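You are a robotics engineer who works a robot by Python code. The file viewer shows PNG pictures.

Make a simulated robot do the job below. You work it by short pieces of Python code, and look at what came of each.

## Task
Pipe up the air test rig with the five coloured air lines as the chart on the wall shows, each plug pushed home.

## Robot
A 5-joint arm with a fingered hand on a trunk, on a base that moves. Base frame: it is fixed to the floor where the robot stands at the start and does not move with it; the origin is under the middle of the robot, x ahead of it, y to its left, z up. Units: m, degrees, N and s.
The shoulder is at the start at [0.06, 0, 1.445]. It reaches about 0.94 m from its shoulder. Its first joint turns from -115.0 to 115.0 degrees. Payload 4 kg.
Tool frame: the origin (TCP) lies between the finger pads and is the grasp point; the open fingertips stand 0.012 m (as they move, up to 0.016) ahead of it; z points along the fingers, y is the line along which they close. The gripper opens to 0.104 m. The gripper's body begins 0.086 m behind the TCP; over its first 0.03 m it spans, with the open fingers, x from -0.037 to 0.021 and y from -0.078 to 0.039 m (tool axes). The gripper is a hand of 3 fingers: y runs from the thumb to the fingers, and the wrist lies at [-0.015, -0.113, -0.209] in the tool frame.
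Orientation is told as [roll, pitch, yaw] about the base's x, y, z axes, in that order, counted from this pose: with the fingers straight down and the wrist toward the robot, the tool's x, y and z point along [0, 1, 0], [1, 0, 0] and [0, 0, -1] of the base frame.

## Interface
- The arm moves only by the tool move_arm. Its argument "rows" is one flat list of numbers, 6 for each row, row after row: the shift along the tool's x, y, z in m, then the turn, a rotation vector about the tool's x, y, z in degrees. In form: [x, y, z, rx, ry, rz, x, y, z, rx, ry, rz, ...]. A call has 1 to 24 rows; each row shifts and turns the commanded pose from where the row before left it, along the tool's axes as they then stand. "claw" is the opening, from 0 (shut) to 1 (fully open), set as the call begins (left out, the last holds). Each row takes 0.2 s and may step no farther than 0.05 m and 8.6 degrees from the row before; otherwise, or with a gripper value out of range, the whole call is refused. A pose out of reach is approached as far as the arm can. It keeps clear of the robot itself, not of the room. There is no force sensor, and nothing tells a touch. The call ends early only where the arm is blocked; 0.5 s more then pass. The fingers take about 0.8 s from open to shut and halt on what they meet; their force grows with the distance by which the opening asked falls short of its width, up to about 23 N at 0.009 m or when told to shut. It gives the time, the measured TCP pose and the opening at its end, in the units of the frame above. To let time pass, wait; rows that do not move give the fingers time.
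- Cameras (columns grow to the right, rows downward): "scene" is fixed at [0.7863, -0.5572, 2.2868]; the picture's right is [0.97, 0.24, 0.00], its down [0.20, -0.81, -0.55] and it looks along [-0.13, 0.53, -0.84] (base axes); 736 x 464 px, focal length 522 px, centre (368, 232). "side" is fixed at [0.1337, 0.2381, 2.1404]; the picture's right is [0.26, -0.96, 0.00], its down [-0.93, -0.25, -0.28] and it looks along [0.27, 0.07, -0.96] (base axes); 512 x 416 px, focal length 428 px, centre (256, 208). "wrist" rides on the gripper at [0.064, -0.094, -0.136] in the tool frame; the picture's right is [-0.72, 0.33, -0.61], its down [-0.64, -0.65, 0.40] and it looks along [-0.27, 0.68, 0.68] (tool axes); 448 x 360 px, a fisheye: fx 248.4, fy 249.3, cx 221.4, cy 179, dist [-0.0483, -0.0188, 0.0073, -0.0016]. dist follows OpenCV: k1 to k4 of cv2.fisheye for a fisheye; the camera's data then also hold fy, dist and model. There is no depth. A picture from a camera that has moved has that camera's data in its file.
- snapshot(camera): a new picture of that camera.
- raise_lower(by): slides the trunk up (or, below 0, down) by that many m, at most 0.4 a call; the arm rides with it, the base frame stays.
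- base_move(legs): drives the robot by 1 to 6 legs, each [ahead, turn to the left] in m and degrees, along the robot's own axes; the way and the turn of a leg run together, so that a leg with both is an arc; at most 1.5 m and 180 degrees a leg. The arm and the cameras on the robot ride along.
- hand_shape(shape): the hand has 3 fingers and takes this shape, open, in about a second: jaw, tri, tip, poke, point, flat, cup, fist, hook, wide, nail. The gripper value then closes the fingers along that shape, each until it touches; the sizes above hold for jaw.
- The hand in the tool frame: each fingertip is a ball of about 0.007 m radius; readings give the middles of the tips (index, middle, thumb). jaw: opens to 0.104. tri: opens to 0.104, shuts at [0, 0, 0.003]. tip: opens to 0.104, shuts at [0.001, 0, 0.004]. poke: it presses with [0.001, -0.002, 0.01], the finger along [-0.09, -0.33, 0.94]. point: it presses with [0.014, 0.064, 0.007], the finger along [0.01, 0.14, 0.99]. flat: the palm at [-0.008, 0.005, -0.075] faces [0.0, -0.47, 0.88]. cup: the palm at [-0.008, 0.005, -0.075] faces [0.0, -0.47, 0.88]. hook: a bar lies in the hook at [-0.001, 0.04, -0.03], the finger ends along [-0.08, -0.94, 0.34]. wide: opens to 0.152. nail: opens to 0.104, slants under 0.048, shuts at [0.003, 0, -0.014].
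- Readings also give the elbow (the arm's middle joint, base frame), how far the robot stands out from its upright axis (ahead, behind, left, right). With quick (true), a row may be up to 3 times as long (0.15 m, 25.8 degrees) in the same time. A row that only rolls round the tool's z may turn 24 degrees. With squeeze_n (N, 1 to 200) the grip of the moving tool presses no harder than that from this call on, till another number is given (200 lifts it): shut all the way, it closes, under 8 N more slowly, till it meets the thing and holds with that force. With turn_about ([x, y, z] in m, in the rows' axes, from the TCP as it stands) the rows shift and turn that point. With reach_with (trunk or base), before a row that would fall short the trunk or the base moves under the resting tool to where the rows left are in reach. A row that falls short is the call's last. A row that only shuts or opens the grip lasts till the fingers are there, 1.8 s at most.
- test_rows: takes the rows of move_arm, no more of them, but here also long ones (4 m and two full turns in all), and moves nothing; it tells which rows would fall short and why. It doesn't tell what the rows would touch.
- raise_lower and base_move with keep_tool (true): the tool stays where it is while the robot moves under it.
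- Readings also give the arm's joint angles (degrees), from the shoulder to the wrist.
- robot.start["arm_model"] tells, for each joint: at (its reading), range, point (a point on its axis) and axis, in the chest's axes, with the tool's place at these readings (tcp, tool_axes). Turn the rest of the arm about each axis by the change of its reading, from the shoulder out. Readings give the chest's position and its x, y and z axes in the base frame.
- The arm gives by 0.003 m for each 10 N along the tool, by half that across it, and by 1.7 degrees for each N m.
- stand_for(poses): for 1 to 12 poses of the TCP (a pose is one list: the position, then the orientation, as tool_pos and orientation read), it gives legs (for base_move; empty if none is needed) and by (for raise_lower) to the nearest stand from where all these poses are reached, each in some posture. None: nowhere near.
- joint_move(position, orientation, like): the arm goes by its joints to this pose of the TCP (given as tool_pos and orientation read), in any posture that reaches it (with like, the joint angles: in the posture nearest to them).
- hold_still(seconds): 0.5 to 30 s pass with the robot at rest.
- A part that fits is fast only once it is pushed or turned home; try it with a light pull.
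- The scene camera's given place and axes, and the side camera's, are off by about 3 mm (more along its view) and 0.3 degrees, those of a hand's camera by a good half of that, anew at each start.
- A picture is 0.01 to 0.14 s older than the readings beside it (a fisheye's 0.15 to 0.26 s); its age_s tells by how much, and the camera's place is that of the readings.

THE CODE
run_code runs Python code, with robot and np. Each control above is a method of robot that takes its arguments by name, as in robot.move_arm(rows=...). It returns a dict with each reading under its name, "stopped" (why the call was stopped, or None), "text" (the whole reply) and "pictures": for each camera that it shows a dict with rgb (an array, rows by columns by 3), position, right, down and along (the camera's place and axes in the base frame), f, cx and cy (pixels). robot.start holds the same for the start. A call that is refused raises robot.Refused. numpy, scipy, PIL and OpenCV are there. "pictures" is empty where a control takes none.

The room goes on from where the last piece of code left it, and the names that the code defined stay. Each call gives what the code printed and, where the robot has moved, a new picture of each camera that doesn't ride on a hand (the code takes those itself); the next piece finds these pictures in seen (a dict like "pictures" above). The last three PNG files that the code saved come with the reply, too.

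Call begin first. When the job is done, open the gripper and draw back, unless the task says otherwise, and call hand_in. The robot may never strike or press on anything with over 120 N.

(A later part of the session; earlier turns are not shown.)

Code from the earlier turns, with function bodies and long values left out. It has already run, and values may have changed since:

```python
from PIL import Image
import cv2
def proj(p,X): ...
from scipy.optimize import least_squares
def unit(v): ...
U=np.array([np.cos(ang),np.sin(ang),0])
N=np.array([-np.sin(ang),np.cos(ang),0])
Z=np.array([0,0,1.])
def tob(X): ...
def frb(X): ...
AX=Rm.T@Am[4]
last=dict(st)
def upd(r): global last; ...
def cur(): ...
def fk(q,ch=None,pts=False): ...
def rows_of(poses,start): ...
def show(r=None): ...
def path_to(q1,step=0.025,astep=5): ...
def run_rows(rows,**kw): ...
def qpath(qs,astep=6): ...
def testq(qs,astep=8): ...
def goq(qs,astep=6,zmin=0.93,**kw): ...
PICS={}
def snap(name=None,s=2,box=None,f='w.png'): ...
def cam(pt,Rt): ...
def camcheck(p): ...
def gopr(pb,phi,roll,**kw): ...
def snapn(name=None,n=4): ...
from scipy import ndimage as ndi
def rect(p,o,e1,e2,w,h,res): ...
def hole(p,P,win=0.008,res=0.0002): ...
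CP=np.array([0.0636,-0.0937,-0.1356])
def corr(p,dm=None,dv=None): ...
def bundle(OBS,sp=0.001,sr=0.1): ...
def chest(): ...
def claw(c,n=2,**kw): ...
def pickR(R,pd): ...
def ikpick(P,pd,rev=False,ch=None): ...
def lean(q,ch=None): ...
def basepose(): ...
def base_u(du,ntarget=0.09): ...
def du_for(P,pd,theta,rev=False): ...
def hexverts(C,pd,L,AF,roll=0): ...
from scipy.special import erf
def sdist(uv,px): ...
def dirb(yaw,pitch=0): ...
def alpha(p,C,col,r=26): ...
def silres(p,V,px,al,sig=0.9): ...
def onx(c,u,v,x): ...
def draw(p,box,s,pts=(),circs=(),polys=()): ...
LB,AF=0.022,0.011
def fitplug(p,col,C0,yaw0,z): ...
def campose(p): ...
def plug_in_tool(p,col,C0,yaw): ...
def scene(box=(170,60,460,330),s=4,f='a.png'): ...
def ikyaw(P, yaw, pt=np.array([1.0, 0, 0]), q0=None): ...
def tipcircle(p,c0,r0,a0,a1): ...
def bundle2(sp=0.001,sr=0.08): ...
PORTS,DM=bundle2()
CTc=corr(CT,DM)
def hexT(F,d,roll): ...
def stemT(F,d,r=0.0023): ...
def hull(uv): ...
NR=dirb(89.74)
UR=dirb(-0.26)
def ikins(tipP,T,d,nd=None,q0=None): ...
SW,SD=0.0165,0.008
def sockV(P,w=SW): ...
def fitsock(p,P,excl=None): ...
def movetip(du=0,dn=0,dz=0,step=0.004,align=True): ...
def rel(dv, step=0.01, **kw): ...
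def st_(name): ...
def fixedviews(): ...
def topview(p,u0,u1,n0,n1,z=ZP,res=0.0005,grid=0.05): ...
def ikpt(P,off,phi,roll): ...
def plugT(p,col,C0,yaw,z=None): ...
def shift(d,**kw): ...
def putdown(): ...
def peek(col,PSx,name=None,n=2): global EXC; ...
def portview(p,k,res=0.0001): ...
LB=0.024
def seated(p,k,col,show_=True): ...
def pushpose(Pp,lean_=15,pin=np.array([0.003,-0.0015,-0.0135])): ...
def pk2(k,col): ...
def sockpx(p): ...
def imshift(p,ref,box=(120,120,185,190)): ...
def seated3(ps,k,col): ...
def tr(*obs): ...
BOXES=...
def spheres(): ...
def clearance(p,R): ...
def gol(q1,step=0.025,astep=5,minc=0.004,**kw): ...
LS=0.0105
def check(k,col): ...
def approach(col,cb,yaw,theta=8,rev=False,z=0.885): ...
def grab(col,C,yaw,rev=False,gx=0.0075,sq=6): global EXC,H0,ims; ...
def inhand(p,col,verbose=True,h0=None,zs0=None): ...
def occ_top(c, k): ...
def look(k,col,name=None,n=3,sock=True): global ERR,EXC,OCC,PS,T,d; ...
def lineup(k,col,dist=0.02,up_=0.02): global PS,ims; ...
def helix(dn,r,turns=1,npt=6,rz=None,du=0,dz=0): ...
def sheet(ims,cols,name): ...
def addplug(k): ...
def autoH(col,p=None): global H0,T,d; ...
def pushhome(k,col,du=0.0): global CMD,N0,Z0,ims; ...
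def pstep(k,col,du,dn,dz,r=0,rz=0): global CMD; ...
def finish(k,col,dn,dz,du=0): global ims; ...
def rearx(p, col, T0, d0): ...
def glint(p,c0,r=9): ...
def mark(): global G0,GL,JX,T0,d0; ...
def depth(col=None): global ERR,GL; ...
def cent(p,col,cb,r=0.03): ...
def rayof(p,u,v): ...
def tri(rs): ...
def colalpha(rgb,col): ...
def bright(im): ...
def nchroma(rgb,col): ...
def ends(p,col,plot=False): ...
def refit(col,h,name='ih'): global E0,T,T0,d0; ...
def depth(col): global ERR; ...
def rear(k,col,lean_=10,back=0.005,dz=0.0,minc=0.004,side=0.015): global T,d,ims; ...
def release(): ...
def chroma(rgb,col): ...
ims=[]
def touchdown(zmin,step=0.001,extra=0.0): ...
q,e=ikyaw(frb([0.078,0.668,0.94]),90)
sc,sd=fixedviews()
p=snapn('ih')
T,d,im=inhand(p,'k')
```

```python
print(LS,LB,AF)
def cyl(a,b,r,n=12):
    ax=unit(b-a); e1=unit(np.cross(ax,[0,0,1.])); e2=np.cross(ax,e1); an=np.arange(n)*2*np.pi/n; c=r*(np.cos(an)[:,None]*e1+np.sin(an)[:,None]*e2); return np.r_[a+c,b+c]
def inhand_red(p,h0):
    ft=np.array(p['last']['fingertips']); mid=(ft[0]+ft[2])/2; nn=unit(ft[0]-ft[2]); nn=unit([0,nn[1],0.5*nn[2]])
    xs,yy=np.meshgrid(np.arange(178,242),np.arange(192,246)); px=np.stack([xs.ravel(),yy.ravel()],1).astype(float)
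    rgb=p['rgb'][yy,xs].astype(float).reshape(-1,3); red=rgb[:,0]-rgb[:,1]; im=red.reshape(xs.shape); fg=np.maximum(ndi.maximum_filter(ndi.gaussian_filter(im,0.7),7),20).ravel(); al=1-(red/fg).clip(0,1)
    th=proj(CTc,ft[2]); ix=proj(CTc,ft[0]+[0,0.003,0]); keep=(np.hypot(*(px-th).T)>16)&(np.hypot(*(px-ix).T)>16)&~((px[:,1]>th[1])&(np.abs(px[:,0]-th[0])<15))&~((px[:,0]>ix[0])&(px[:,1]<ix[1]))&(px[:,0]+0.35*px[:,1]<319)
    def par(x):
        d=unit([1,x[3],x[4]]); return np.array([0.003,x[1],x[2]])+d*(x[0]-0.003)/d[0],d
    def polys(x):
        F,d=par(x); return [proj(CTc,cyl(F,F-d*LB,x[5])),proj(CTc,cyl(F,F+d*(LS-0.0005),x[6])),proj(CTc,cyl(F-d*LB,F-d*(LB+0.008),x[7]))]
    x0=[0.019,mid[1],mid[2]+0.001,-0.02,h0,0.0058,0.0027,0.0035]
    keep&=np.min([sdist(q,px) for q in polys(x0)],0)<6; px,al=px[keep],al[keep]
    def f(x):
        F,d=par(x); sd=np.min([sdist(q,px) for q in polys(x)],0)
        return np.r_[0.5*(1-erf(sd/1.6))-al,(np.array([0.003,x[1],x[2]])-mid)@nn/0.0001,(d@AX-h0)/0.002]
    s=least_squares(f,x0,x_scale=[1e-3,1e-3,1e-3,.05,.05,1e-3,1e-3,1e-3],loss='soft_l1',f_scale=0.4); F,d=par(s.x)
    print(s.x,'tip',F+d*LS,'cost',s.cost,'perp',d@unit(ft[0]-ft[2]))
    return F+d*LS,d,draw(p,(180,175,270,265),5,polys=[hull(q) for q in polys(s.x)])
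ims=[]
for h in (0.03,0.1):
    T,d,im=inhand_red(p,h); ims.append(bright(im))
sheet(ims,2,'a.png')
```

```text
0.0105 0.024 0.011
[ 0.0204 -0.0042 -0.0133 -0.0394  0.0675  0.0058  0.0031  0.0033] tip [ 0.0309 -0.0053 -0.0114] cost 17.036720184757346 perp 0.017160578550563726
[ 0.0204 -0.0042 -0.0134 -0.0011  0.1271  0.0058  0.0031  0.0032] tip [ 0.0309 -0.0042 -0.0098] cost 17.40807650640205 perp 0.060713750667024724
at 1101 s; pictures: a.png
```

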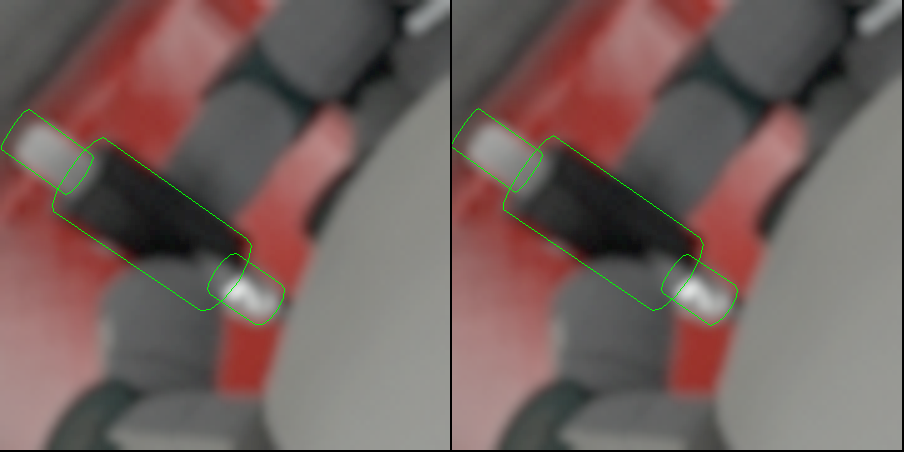

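```python
H0=0.035; T,d,im=inhand_red(p,H0); T=T-d*0.0006; T0,d0=T.copy(),d.copy()
for dist in (0.012,0.006,0.0,-0.006,-0.011):
    q=ikins(PORTS[6]-NR*dist,T,d); print('  ',dist,q,q[1:4].sum(),clearance(*fk(q)))
PS=PORTS[6].copy()
gol(ikins(PS-NR*0.014+Z*0.014,T,d),step=0.008); upd(robot.hold_still(seconds=0.5))
def overlay(p,k,box=(140,140,270,270),s=4):
    F=T0-d0*LS; c=corr(p,DM)
    return bright(draw(p,box,s,polys=[hull(proj(CTc,cyl(F,F-d0*LB,0.0058))),hull(proj(CTc,cyl(F,F+d0*LS,0.0028))),hull(proj(c,sockV(PS)))],pts=[proj(c,PS)]))
p=snapn('s6'); Ps,x=fitsock(p,PORTS[6]); print(x*1e3); ims=[overlay(p,6)]
gol(ikins(PS-NR*0.006+Z*0.006,T,d),step=0.006,minc=0.002); upd(robot.hold_still(seconds=0.5))
p=snapn('s6b'); Ps,x=fitsock(p,PORTS[6]); print(x*1e3); ims.append(overlay(p,6))
sheet(ims,2,'a.png')
```

```text
[ 0.0204 -0.0042 -0.0133 -0.0367  0.0717  0.0058  0.0031  0.0033] tip [ 0.0309 -0.0052 -0.0113] cost 17.08258442848077 perp 0.020279287405069166
   0.012 [-89.9886  74.4321  71.4602  32.105   94.4761] 177.99730267965305 (0.0014, 'tray', 15)
   0.006 [-89.9852  75.2048  69.567   33.2254  94.4727] 177.9973032406409 (0.0014, 'tray', 15)
   0.0 [-89.9818  76.0125  67.6122  34.3727  94.4693] 177.9973037828541 (0.0031, 'tray', 15)
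   -0.006 [-89.9785  76.8583  65.5888  35.5502  94.4661] 177.9973043083147 (0.007, 'tray', 15)
   -0.011 [-89.9759  77.5953  63.8447  36.5574  94.4634] 177.99730473285933 (0.0058, 's7', 14)
clear (0.0143, 'tray', 13) t 1102.9 stop None tcp(b) [0.0769 0.6846 0.9062] ori [2.0, 37.2, -43.4] open 0.0107 q [-90.1  72.1  73.7  32.2  94.4] base [0.054  0.0888] -40.4 chestz 1.3472
[-1.1606 -0.0239 16.9395]
clear (0.0074, 'tray', 15) t 1104.4 stop None tcp(b) [0.0783 0.6942 0.8944] ori [1.8, 37.2, -43.4] open 0.0107 q [-89.9  74.7  69.8  33.7  94.2] base [0.054  0.0888] -40.4 chestz 1.3472
[ 0.039  -0.5791 16.499 ]
at 1105 s; pictures: scene, side, a.png
```

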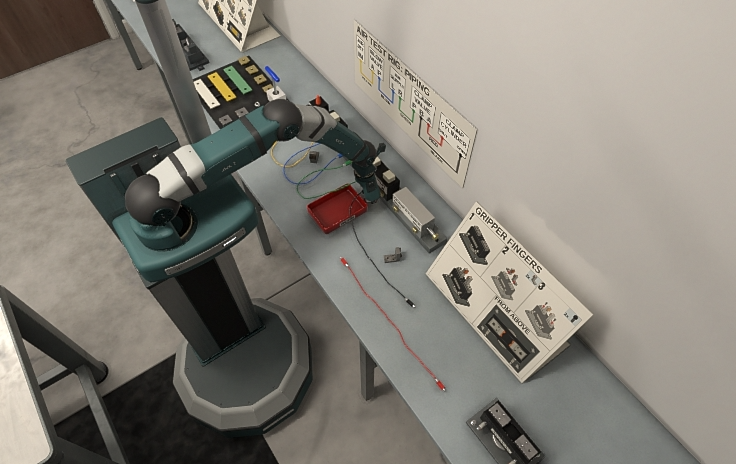

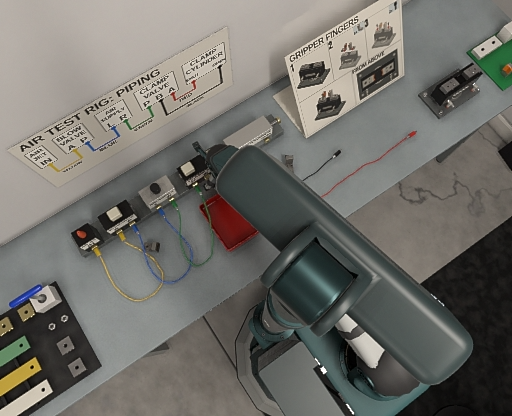

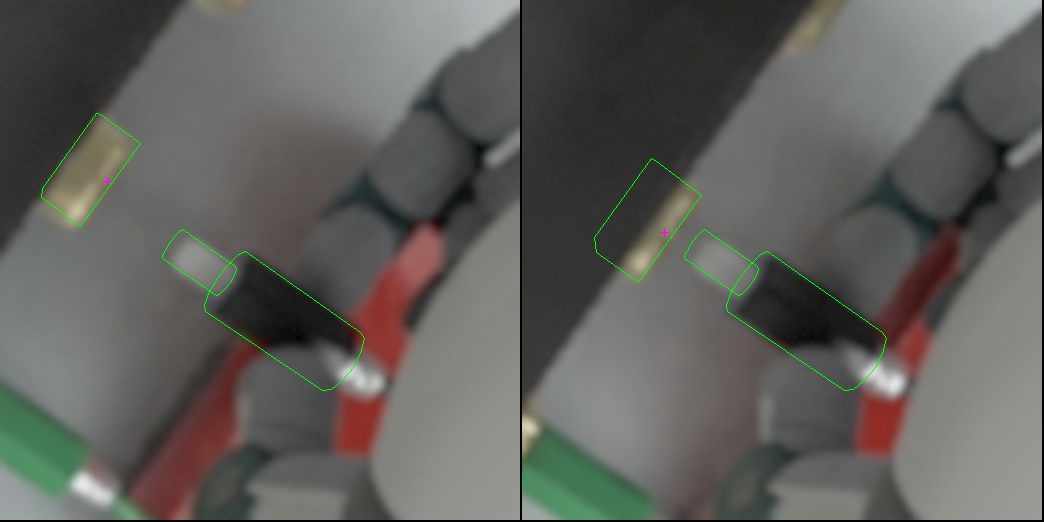

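```python
def depthk(k,sock=False,name='dp'):
    global ERR,GL,PS
    p=snapn(name,3); GL,m=glint(p,GL,6); dv=GL-G0; s=dv@JX/(JX@JX)*1e-3; lat=(dv[0]*JX[1]-dv[1]*JX[0])/(JX@JX)
    t,R=campose(p); Tn=T0+d0*s
    if sock:
        F=Tn-d0*LS; Ps,x=fitsock(p,PORTS[k],proj(CTc,np.r_[hexT(F,d0,45),stemT(F,d0)])); print('sock',x*1e3,end=' ')
        if abs(x[2]-SW)<0.0015 and np.abs(x[:2]).max()<0.004: PS=Ps
        tip=t+R@Tn; tip[2]=0.5*(tip[2]+(cur()[0]+cur()[1]@Tn)[2])
    else: tip=0.5*(t+R@Tn+cur()[0]+cur()[1]@Tn)
    ERR=np.array([(tip-PS)@UR,(tip-PS)@NR,tip[2]-PS[2]])
    print('slid %.1f lat %.1f (%d)'%(s*1e3,lat,m),'tip',(ERR*1e3).round(1),'tcp',(tob(0.5*(t+cur()[0]))*1e3).round(1),'ft',(np.array(last['fingertips'])[[0,2]].ravel()*1e3).round(1),clearance(*cur())[:2])
    return overlay(p,k,(150,155,270,275))
PICS['ih']=p; mark(); ims=[]
movetip(0,0.002,-0.004,align=False); ims.append(depthk(6,True))
movetip(-ERR[0],-ERR[1]-0.0005,0.0008-ERR[2],align=False); ims.append(depthk(6))
movetip(0,0.002,0,align=False); ims.append(depthk(6))
movetip(0,0.002,0.0005,align=False); ims.append(depthk(6))
sheet(ims,2,'a.png')
```

```text
glint [230.3701 234.4923] 196.73024696681827 [-1.1368 -0.7646]
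sock [-1.832  -1.5623 15.5828] slid -0.2 lat -0.0 (197) tip [ 2.6 -1.8 -0. ] tcp [ 79.6 696.8 891.5] ft [  3.9   7.9 -13.7   2.7 -16.1 -16.1] (0.0024, 'tray')
slid 0.3 lat -0.1 (195) tip [ 0.6 -0.3  0.6] tcp [ 77.4 697.5 892.1] ft [  3.9   7.9 -13.7   2.7 -16.1 -16.1] (0.0033, 'tray')
slid 0.2 lat -0.1 (190) tip [0.8 2.  1.5] tcp [ 77.7 699.9 893. ] ft [  3.9   7.9 -13.7   2.7 -16.1 -16.1] (0.0051, 'tray')
slid -0.6 lat 0.6 (205) tip [0.9 3.5 2.5] tcp [ 77.8 702.2 894. ] ft [  2.7   8.5 -12.9   2.4 -16.5 -16.1] (0.0064, 'tray')
at 1109 s; pictures: scene, side, a.png
```

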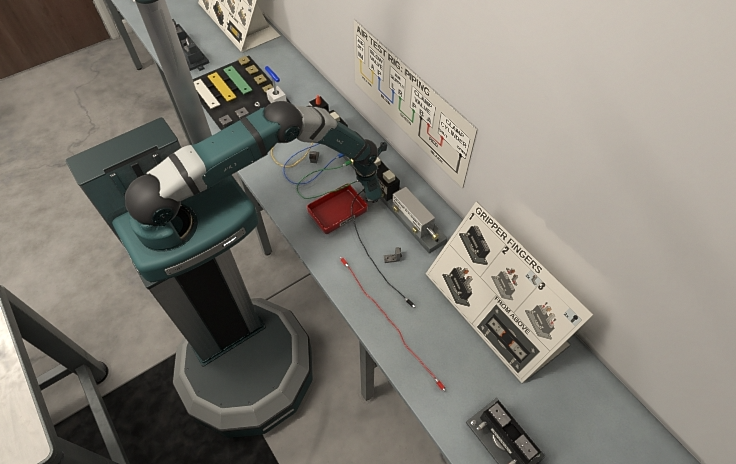

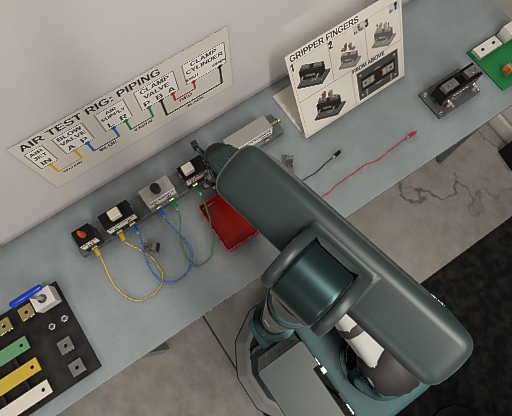

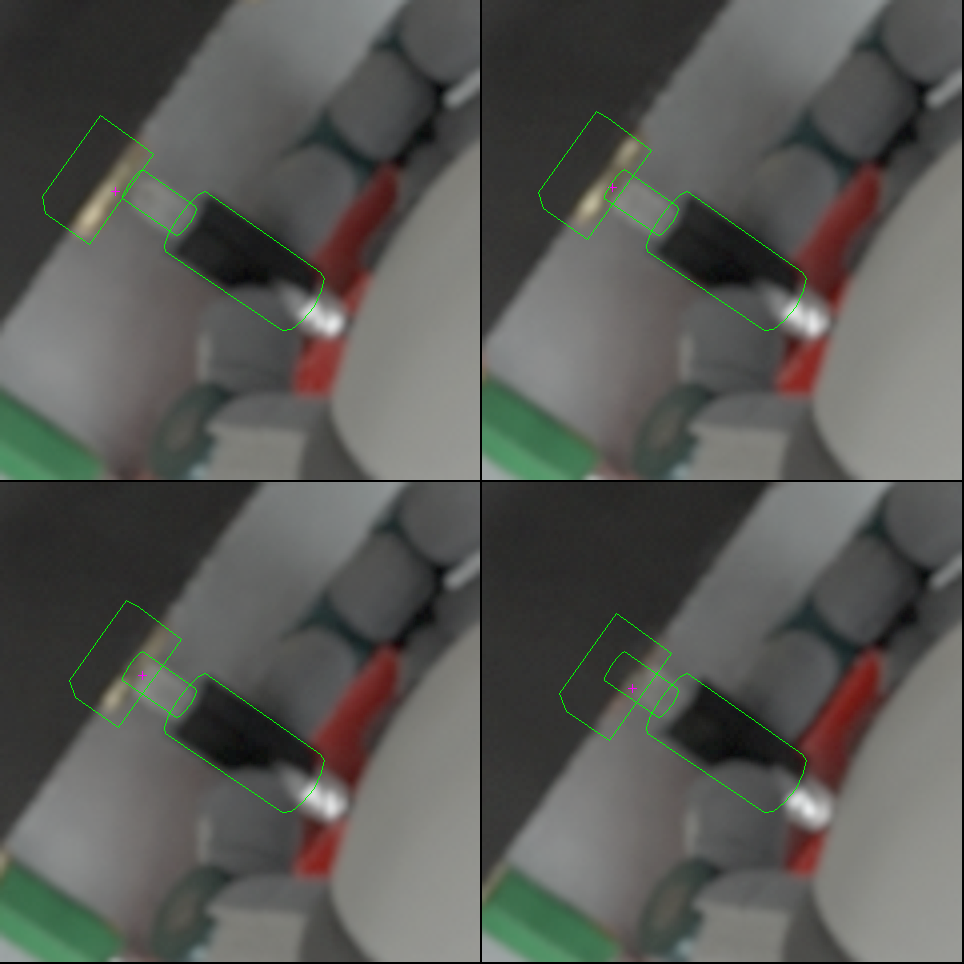

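```python
PS=PORTS[6]-UR*0.0006-NR*0.0003; ims=[]
helix(0.001,0.0007,rz=0.001,dz=-0.0005,du=0.0003); ims.append(depthk(6))
helix(0.0015,0.0007,rz=0.0012,dz=0.0); ims.append(depthk(6))
claw(0.0,n=2,squeeze_n=10); upd(robot.hold_still(seconds=0.5))
helix(0.0015,0.0007,rz=0.0012,dz=0.0003); ims.append(depthk(6))
helix(0.0013,0.0007,rz=0.0012,dz=0.0003); ims.append(depthk(6))
sheet(ims,2,'a.png')
```

```text
slid -1.6 lat 1.1 (216) tip [-0.2  3.1  1.7] tcp [ 77.8 704.1 893.2] ft [  4.4   7.9 -13.8   2.4 -16.5 -16.1] (0.0068, 'tray')
slid -1.3 lat 0.0 (205) tip [-1.4  2.8  1.6] tcp [ 76.7 703.5 893.1] ft [  4.2   7.7 -12.4   1.7 -13.8 -15.6] (0.0064, 'tray')
slid 0.2 lat 0.2 (209) tip [-1.2  5.5  1.9] tcp [ 76.8 704.7 893.3] ft [  3.9   8.5 -13.3   2.7 -12.9 -14.9] (0.0081, 'tray')
slid -1.2 lat -0.1 (200) tip [-0.7  5.2  2.6] tcp [ 77.4 705.8 894.1] ft [  3.9   8.5 -13.3   1.4 -12.4 -15. ] (0.0089, 'tray')
at 1119 s; pictures: scene, side, a.png
```

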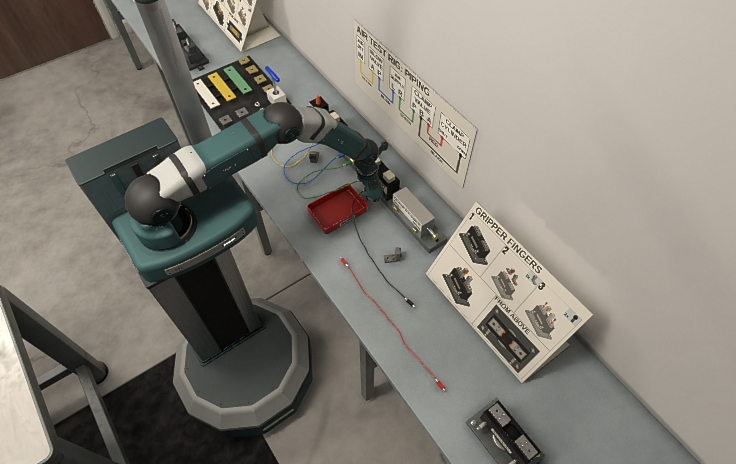

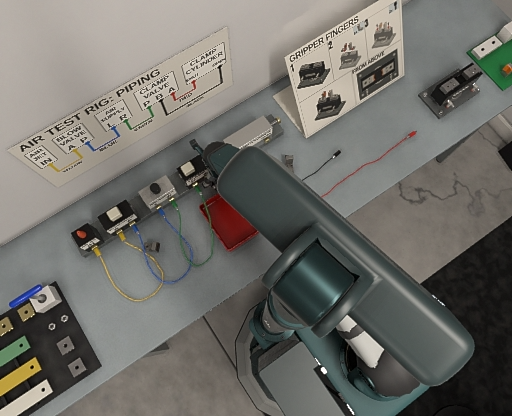

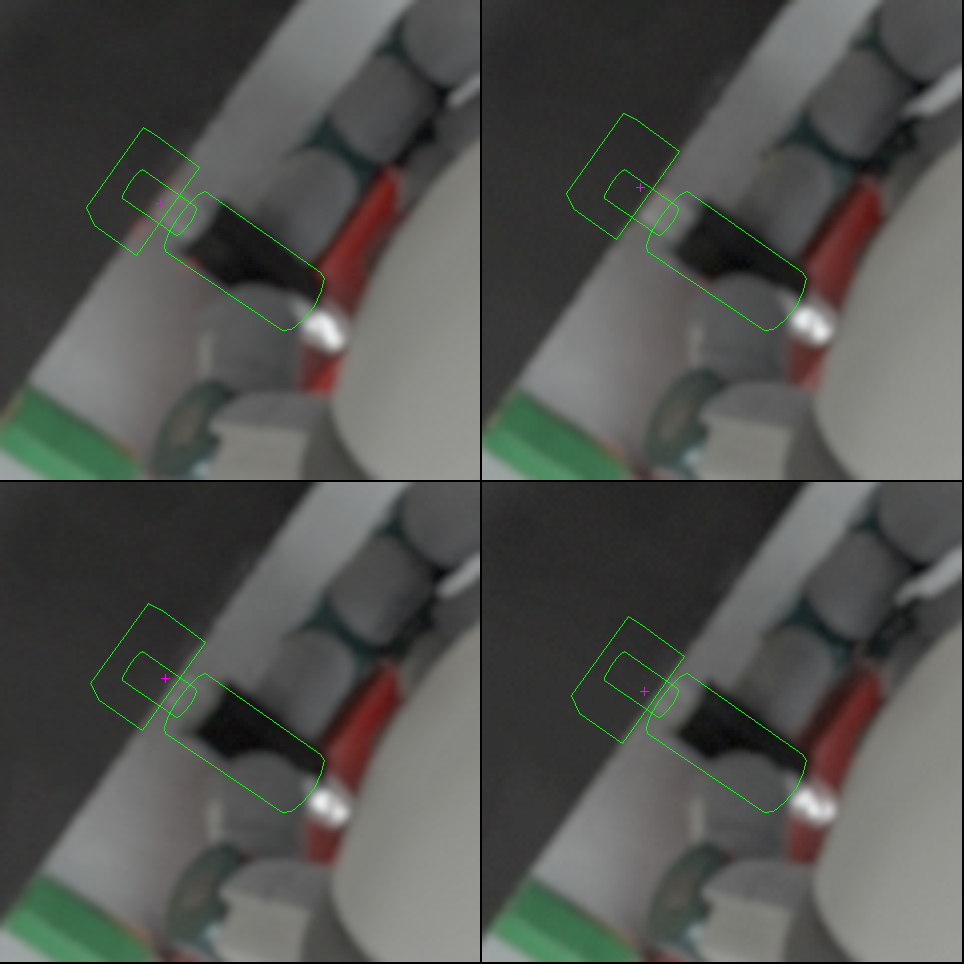

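```python
ims=[]
helix(0.0013,0.0007,rz=0.0012,dz=0.0003); ims.append(depthk(6))
helix(0.001,0.0007,rz=0.0012,dz=0.0); ims.append(depthk(6))
sheet(ims,2,'a.png')
```

```text
slid -2.1 lat -0.2 (194) tip [-0.8  5.7  3. ] tcp [ 77.3 707.1 894.5] ft [  3.7   8.6 -12.7   1.5 -12.8 -14.6] (0.0096, 'tray')
slid -2.6 lat -0.3 (203) tip [-0.7  5.   2.8] tcp [ 77.3 706.9 894.4] ft [  4.    8.8 -13.5   2.3 -12.9 -15.9] (0.0097, 'tray')
at 1123 s; pictures: scene, side, a.png
```

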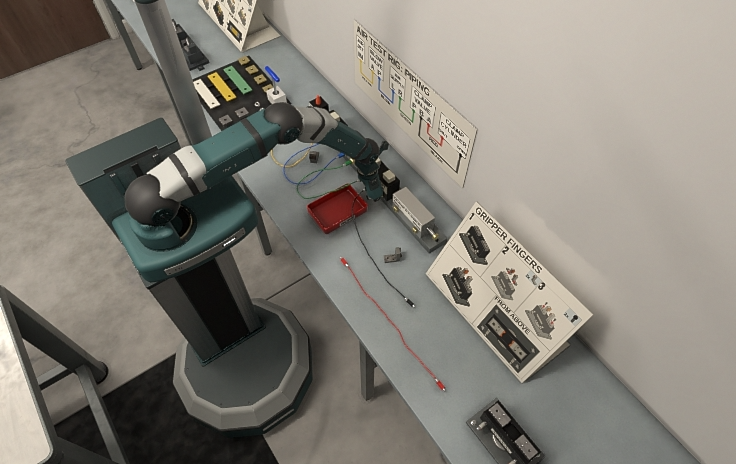

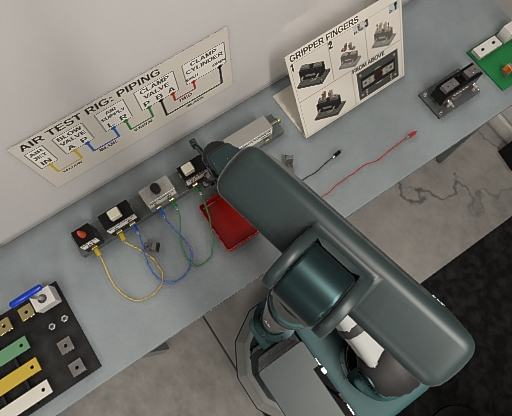

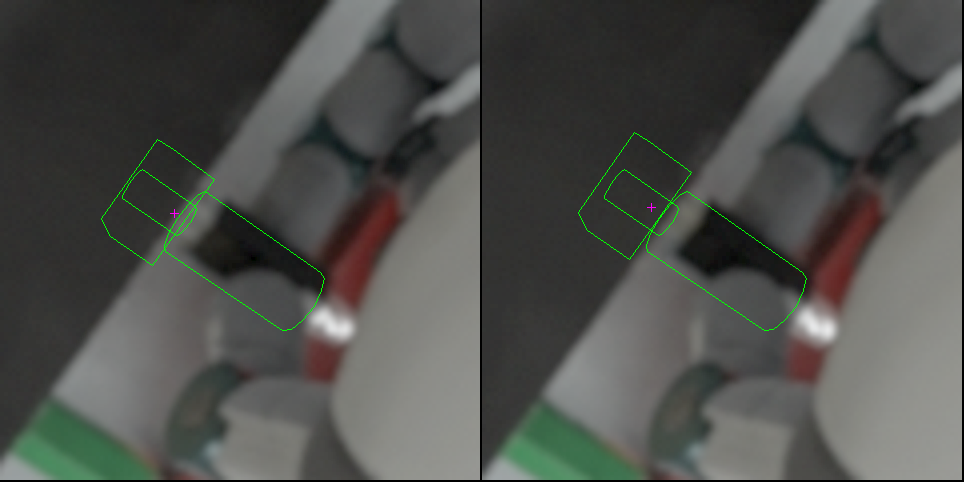

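```python
ims=[]
helix(0.0013,0.0007,rz=0.0015,dz=0.0); ims.append(depthk(6))
movetip(0,-0.003,-0.001,align=False)
release()
q,_,_=pushpose(PORTS[6]-NR*0.045+0.012*UR+0.03*Z,7); gol(q,step=0.015); upd(robot.hold_still(seconds=0.5))
p=snapn('s4'); Cc,pd,Ps=seated(p,6,'k'); c=corr(p,DM)
ims=[bright(draw(p,(120,150,240,270),4,polys=[hull(proj(c,hexverts(Cc,pd,LB,AF))),hull(proj(c,sockV(Ps)))])),cv2.resize(portview(p,6),(343,480))]
Image.fromarray(np.hstack(ims)).save('a.png')
```

```text
slid -2.9 lat 0.5 (199) tip [-1.9  6.2  3.3] tcp [ 76.1 708.5 894.8] ft [  3.1   7.6 -13.5   2.1 -13.6 -15.2] (0.0083, 's7')
clear (0.0243, 'tray', 13) t 1130.5 stop None tcp(b) [0.09   0.6827 0.9218] ori [8.4, 36.7, -35.8] open 0.024 q [-88.8  67.6  81.4  23.9  89.4] base [0.0541 0.0887] -40.4 chestz 1.349
gap 5.1 lat -0.3 yaw -0.5 sock [ 0.2835 -0.4398 16.7815]
at 1131 s; pictures: scene, side, a.png
```

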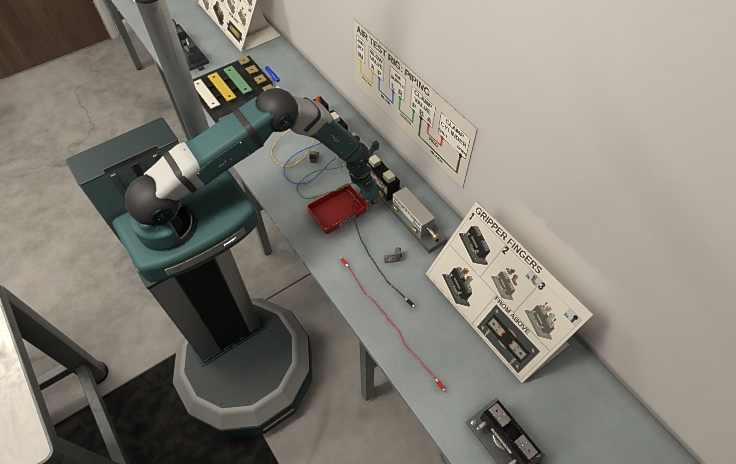

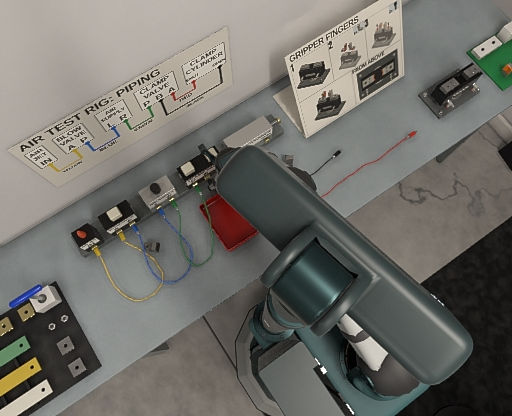

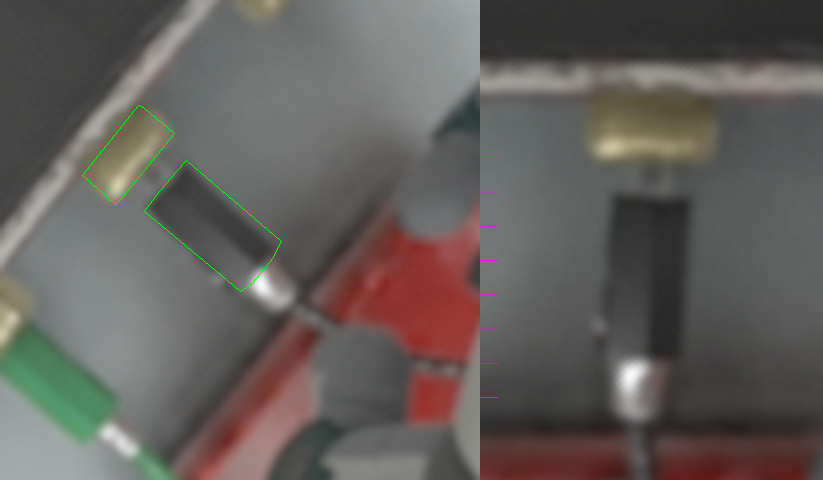

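```python
rear(6,'k',lean_=7,back=0.0045,dz=0.0012,minc=0.0,side=0.012)
print(clearance(*cur())); sheet([bright(i) for i in ims],3,'a.png')
```

```text
clear (0.0243, 'tray', 13) t 1131.4 stop None tcp(b) [0.0869 0.6828 0.9216] ori [8.3, 36.7, -35.9] open 0.024 q [-89.   67.7  81.3  24.   89.6] base [0.0541 0.0887] -40.4 chestz 1.349
gap 5.2 lat -0.2 yaw 0.6 sock [-0.6085 -0.9202 16.7934]
clear (0.0201, 'tray', 13) t 1132.5 stop None tcp(b) [0.088  0.6895 0.9127] ori [8.2, 36.6, -35.5] open 0.024 q [-88.9  69.6  78.3  25.1  89. ] base [0.0541 0.0887] -40.4 chestz 1.3478
clear (0.0023, 'tray', 15) t 1133.4 stop None tcp(b) [0.0751 0.6932 0.8937] ori [8.3, 36.7, -35.4] open 0.024 q [-90.1  73.   75.1  24.9  90.2] base [0.0541 0.0887] -40.4 chestz 1.3478
gap 4.7 lat 0.9 yaw -5.2 sock [-0.2118 -0.5104 17.1679]
   ft [  1.9  19.6 -14.3   2.2 -19.7 -14.9] 0.024 tcp [ 76.4305 694.2665 895.7793] None
pin err [-0.0018 -0.0002 -0.0011]
gap 5.2 lat 1.1 yaw -5.4 sock [-0.9125 -0.2926 17.1418]
   ft [  1.9  19.6 -14.3   2.2 -19.7 -14.9] 0.024 tcp [ 74.0332 693.4349 892.8059] None
(0.0017, 'tray', 15)
at 1135 s; pictures: scene, side, a.png
```

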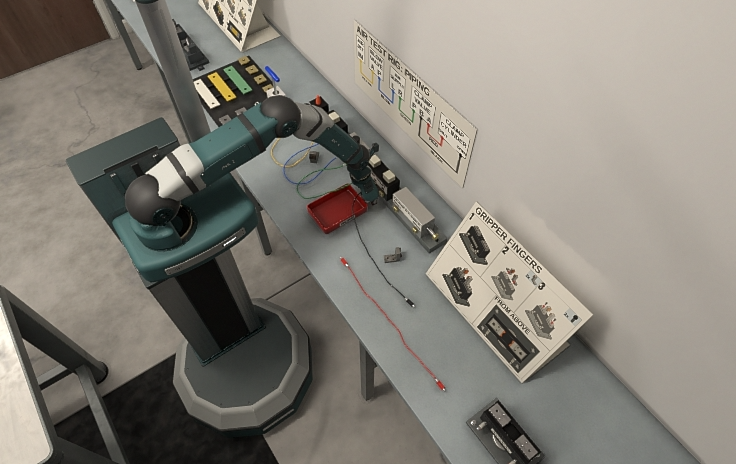

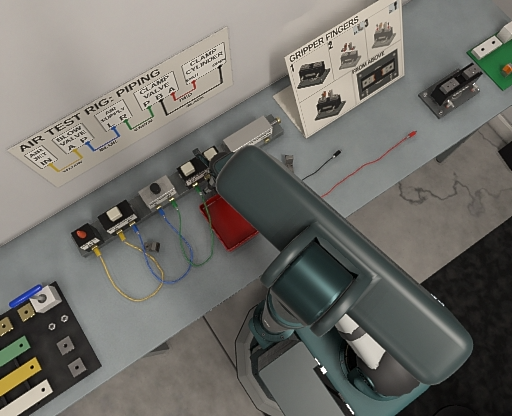

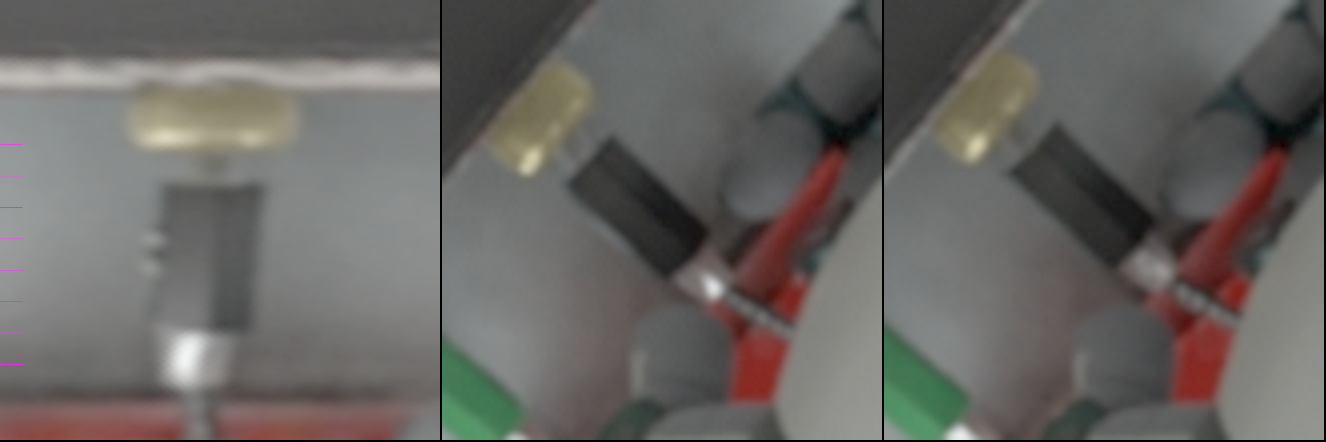

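```python
movetip(0.0005,0,0.0007,align=False)
g=pushhome(6,'k',du=0.0012)
ims=ims[:1]+ims[-3:]
sheet([bright(i) for i in ims],4,'a.png')
```

```text
gap 7.3 lat 1.2 yaw -5.8 sock [-0.8882 -0.5432 16.9452]
   ft [  3.9   5.5 -14.6   2.5 -10.2 -15.4] 0.0017 tcp [ 75.3051 692.0739 894.1902] None
gap 7.3 lat 0.8 yaw -4.0 sock [ 0.1462 -0.6239 17.0071]
   ft [  4.2   6.3 -13.4   2.7  -9.7 -14.8] 0.0012 tcp [ 77.0733 692.7482 893.8691] None
   cmd [1.2 2.  0.7] defl n 1.6 z 0.7
gap 7.1 lat 1.1 yaw -4.2 sock [-0.5748 -0.3301 16.8296]
   ft [  4.2   6.3 -13.4   2.7  -9.7 -14.8] 0.001 tcp [ 76.6415 693.2782 894.0415] None
   cmd [1.2 4.  1.4] defl n 3.3 z 1.0
gap 6.5 lat 1.7 yaw -4.8 sock [-1.4504  0.2798 16.9628]
   ft [  4.2   6.3 -13.4   2.7  -9.7 -14.8] 0.001 tcp [ 76.128  694.5679 896.2961] None
   cmd [1.2 6.  2.1] defl n 4.1 z 0.9
gap 3.6 lat 1.6 yaw -5.6 sock [-1.2271 -0.8493 17.0748]
   ft [  3.9   6.5 -12.8   2.7  -9.7 -14.8] 0.0013 tcp [ 75.9156 695.7482 896.5497] None
   cmd [1.2 6.  4.1] defl n 2.0 z 1.6
gap 2.5 lat 0.4 yaw -2.5 sock [ 0.4732 -1.0569 16.8394]
   ft [  3.9   6.5 -12.8   2.7  -9.7 -14.8] 0.0014 tcp [ 77.4298 695.8412 894.0108] None
   cmd [1.2 7.  1.1] defl n 3.2 z 1.9
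gap 2.8 lat -0.1 yaw 1.1 sock [ 0.4566 -0.4655 16.7081]
   ft [  3.9   6.5 -12.8   2.7  -9.7 -14.8] 0.0013 tcp [ 78.1426 697.1154 896.8968] None
   cmd [1.2 8.  4.1] defl n 2.9 z 1.5
at 1145 s; pictures: scene, side, a.png
```

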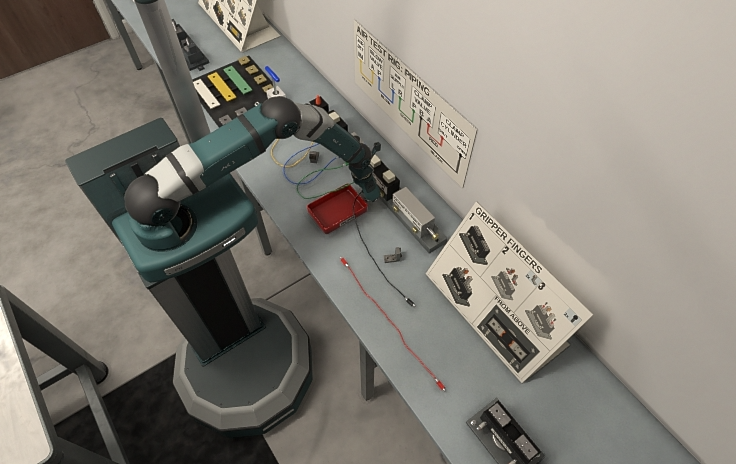

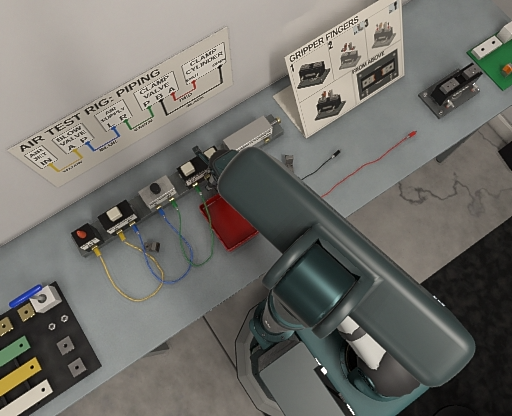

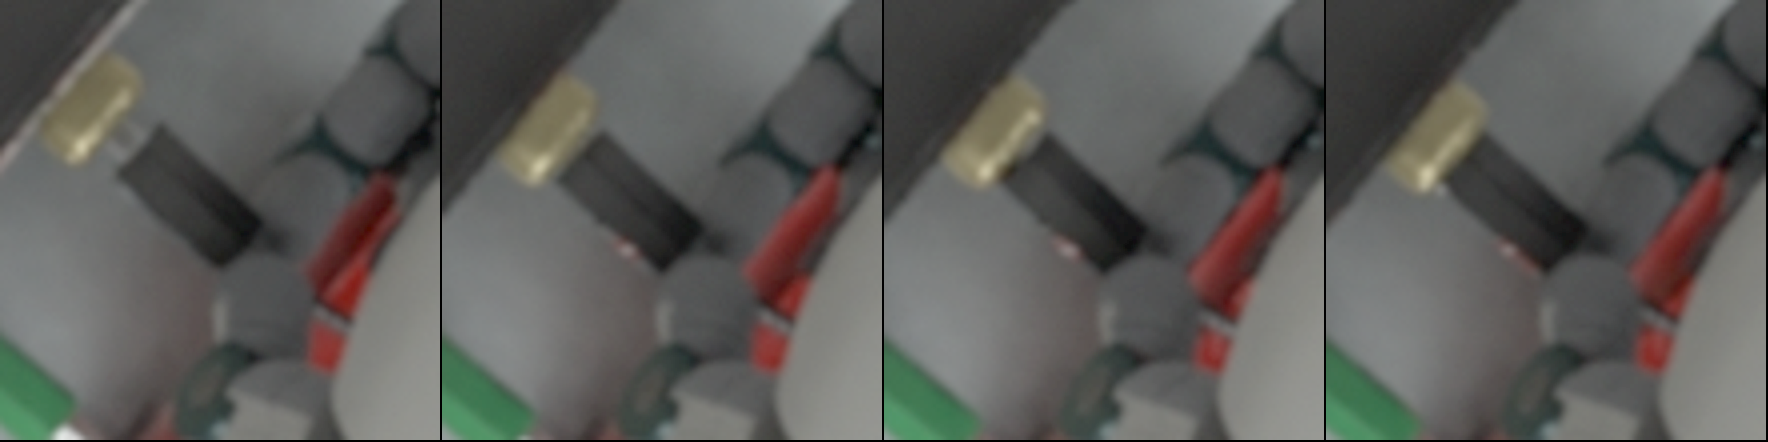

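```python
ims=[]
pstep(6,'k',0,0.0015,-0.001,r=0.001,rz=0.0015); pstep(6,'k',0,0.001,0.0,r=0.001,rz=0.0015)
finish(6,'k',0.007,0.0015,du=-0.0005)
gopr([0.10,0.56,1.03],180,86)
sc,sd=fixedviews()
Image.fromarray(topview(sc,-0.2,0.98,0.34,0.82,res=0.0008)).save('c.png')
```

```text
gap 2.7 lat -0.1 yaw 1.6 sock [ 0.581  -0.3998 16.8628]
   ft [  5.4   7.6 -13.5   2.6  -8.4 -16.4] 0.0004 tcp [ 78.3654 696.3324 894.8019] None
   cmd [1.2 9.5 3.1] defl n 5.2 z 2.6
gap 2.7 lat 0.4 yaw 0.3 sock [ 0.4692 -0.3372 16.9456]
   ft [  5.4   7.6 -13.5   2.6  -8.4 -16.4] 0.0007 tcp [ 78.2368 696.3695 895.3634] None
   cmd [ 1.2 10.5  3.1] defl n 5.9 z 2.2
gap 3.0 lat 0.3 yaw -0.4 sock [ 0.9067  0.5431 16.5456]
   ft [  5.4   7.6 -13.5   2.6  -8.4 -16.4] 0.0007 tcp [ 78.3675 697.0618 895.5691] None
gap 2.1 lat 1.2 yaw -3.8 sock [-0.4022 -1.4374 17.2032]
   ft [  5.4   7.6 -13.5   2.6  -8.4 -16.4] 0.0007 tcp [ 76.6902 694.2699 895.5993] None
clear (0.0376, 'p6', 0) t 1156.2 stop None tcp(b) [0.0923 0.667  0.9507] ori [-0.2, 37.0, -40.8] open 0.0237 q [-88.4  64.6  80.7  34.6  88.6] base [0.0541 0.0887] -40.4 chestz 1.3473
gap 0.4 lat 0.3 yaw -0.2 sock [-0.5128  0.3295 16.5778]
clear (0.0638, 'tray', 13) t 1158.4 stop None tcp(b) [0.0994 0.559  1.0304] ori [-0.4, 37.0, -39.4] open 0.0237 q [-87.1  42.9 110.9  26.2  86. ] base [0.0541 0.0887] -40.4 chestz 1.3473
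at 1158 s; pictures: scene, side, a.png, c.png
```

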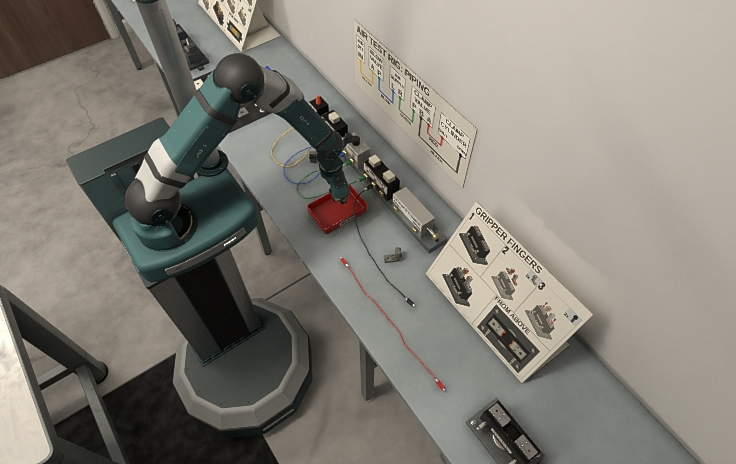

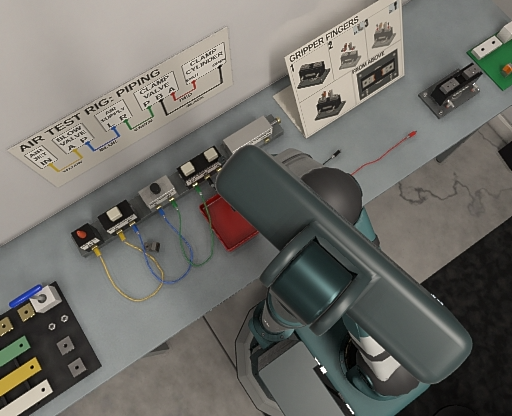

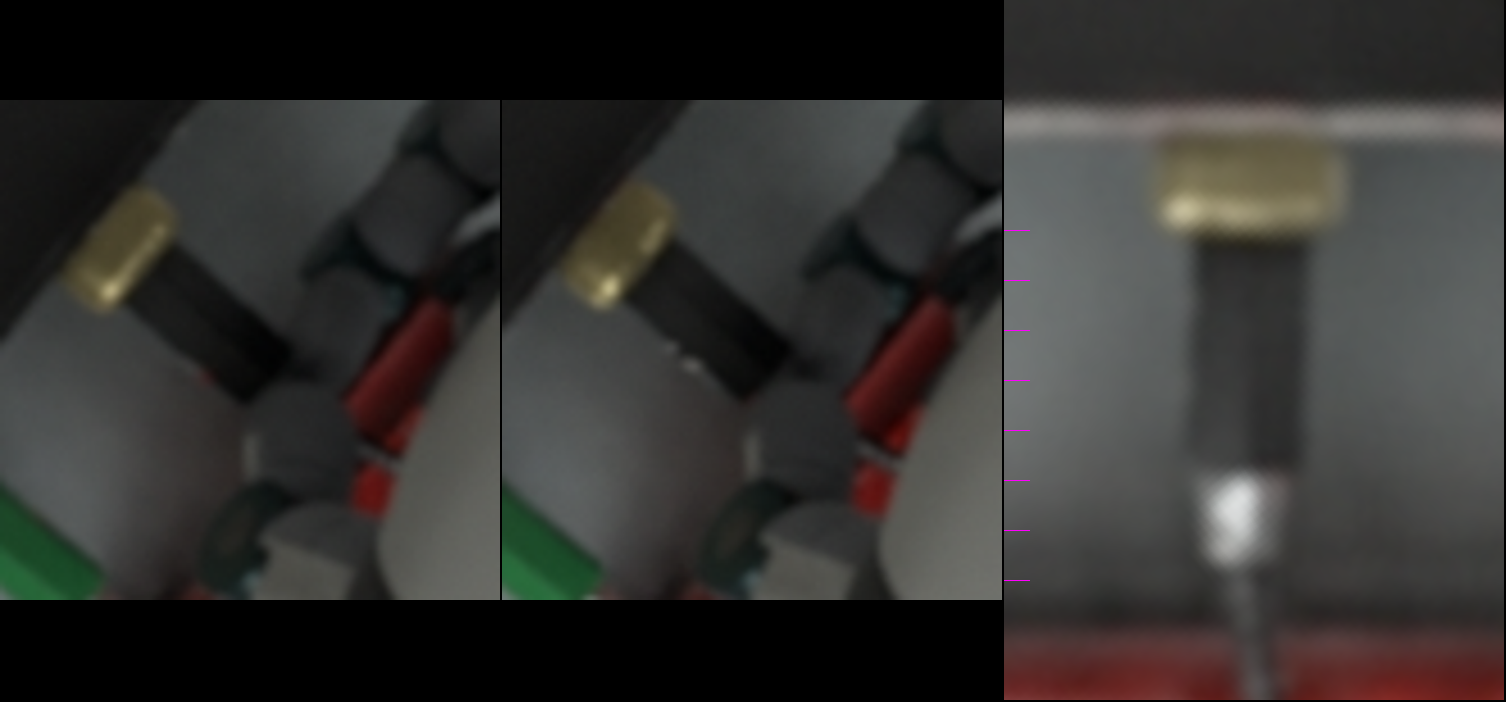

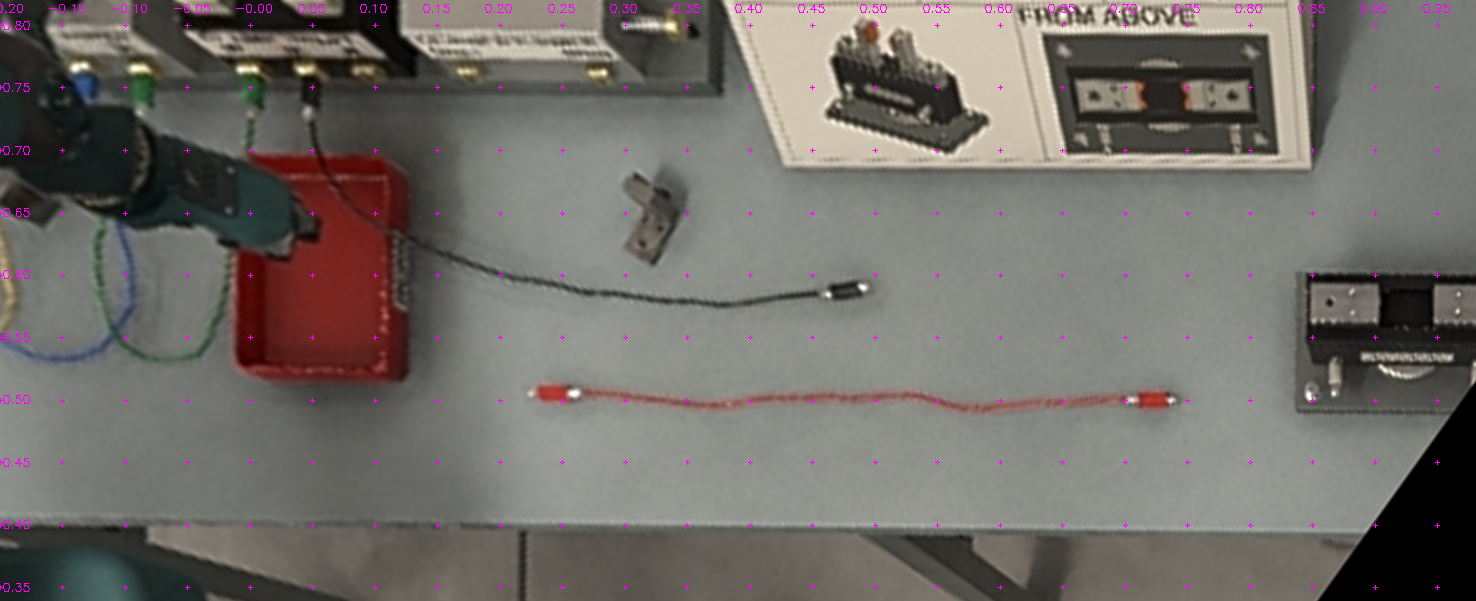

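```python
claw(0.25)
P=frb([0.478,0.586,0.885]); du=du_for(P,dirb(8),-6.5,True); print(du)
gopr([0.10,0.53,1.03],180,86)
base_u(du)
for z in (0.955,0.885,0.843):
    q,e=ikpick(frb([0.47,0.585,z]),dirb(8),True); print(z,q,e,lean(q),clearance(*fk(q)))
    t,R=fk(q); print(tob(t+R@np.array([-0.015,-0.1135,-0.209])),tob(t+R@CP))
gopr([0.46,0.54,0.99],190,120)
```

```text
0.353008610640124
clear (0.1296, 'tray', 13) t 1159.8 stop None tcp(b) [0.101  0.531  1.0311] ori [-0.4, 37.0, -39.9] open 0.0254 q [-86.7  40.6 116.7  22.7  86.1] base [0.0541 0.0887] -40.4 chestz 1.3473
t 1162.2 stop None tcp(b) [0.4469 0.5321 1.0292] ori [-0.6, 36.9, -39.9] open 0.0254 q [-86.7  40.6 116.6  22.8  86.1] base [0.4016 0.094 ] -40.0 chestz 1.3478
0.955 [-89.5804  73.6942  64.2972  79.4476 169.8292] 5.353925426412517e-09 -6.159010941028581 (0.0505, 'sign4', 11)
[0.4616 0.6984 1.1644] [0.534  0.6886 1.083 ]
0.885 [-89.5804  84.5466  54.6775  78.2151 169.8292] 1.5608636639675104e-11 -6.159036022125773 (0.0329, 'sign2', 10)
[0.4616 0.6984 1.0944] [0.534  0.6886 1.013 ]
0.843 [-89.5804  92.3168  46.0099  79.1124 169.8291] 2.220446049250313e-14 -6.159051087036457 (0.0008, 'sign2', 10)
[0.4616 0.6984 1.0524] [0.534  0.6886 0.971 ]
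clear (0.1438, 'sign4', 10) t 1164.2 stop None tcp(b) [0.4599 0.5395 0.9888] ori [-10.8, 31.3, -79.2] open 0.0254 q [-86.8  49.1 107.8  33.4 119.8] base [0.4014 0.094 ] -40.0 chestz 1.3486
at 1164 s; pictures: scene, side
```

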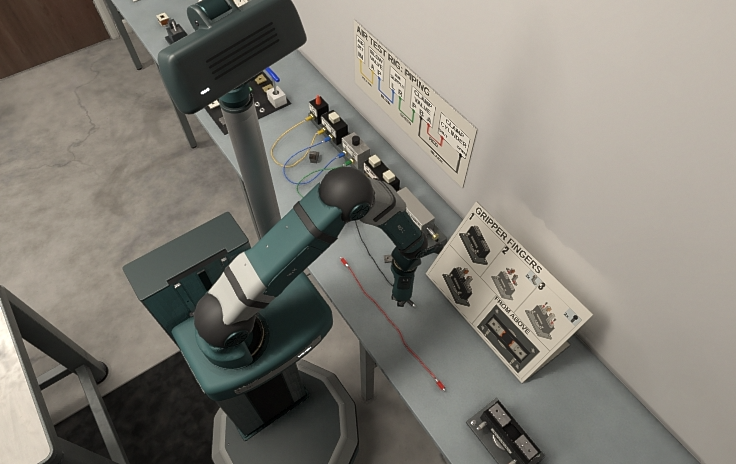

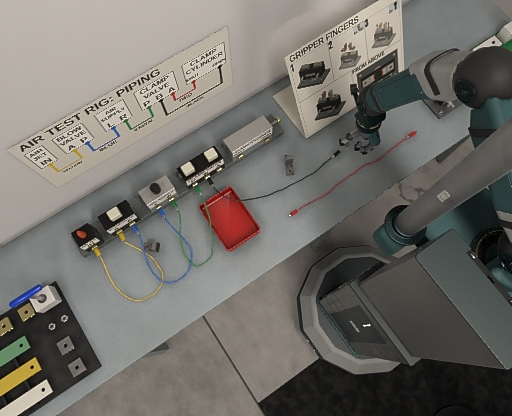

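```python
for k_ in ('sign2','sign3','sign4','sign1b'): BOXES.pop(k_)
for i,z in enumerate(np.arange(0.868,1.12,0.015)): BOXES['sg%d'%i]=(0.428,0.85,0.683+0.585*(z-0.852),0.9,0.85,z+0.015)
for z in (0.885,0.843):
    q,e=ikpick(frb([0.47,0.585,z]),dirb(8),True); print(z,clearance(*fk(q)))
C,yaw=approach('k',[0.478,0.586],8,theta=-6.5,rev=True)
```

```text
0.885 (0.0442, 'sg6', 10)
0.843 (0.0229, 'sg4', 10)
du 0.00417618558088312
[-90.1156  73.6306  64.3825  79.368  170.5237] 2.502218512627065e-12 -5.733171472947826
clear (0.0802, 'sg10', 10) t 1167.2 stop None tcp(b) [0.4658 0.5842 0.9566] ori [-5.6, -0.5, -122.8] open 0.0254 q [-90.1  73.4  64.7  79.3 170.9] base [0.4014 0.094 ] -40.0 chestz 1.3486
clear (0.0451, 'sg6', 10) t 1168.3 stop None tcp(b) [0.4659 0.5837 0.8859] ori [-6.1, -0.3, -122.2] open 0.0254 q [-90.1  84.6  54.8  78.1 170.1] base [0.4014 0.094 ] -40.0 chestz 1.3486
plug(b) [0.4804 0.5849 0.8565] yaw 7.6 cost 22.3 in tool [0.0165 0.0028 0.0285] [ 0.9943  0.0106 -0.107 ]
at 1169 s; pictures: scene, side, w.png, a.png
```

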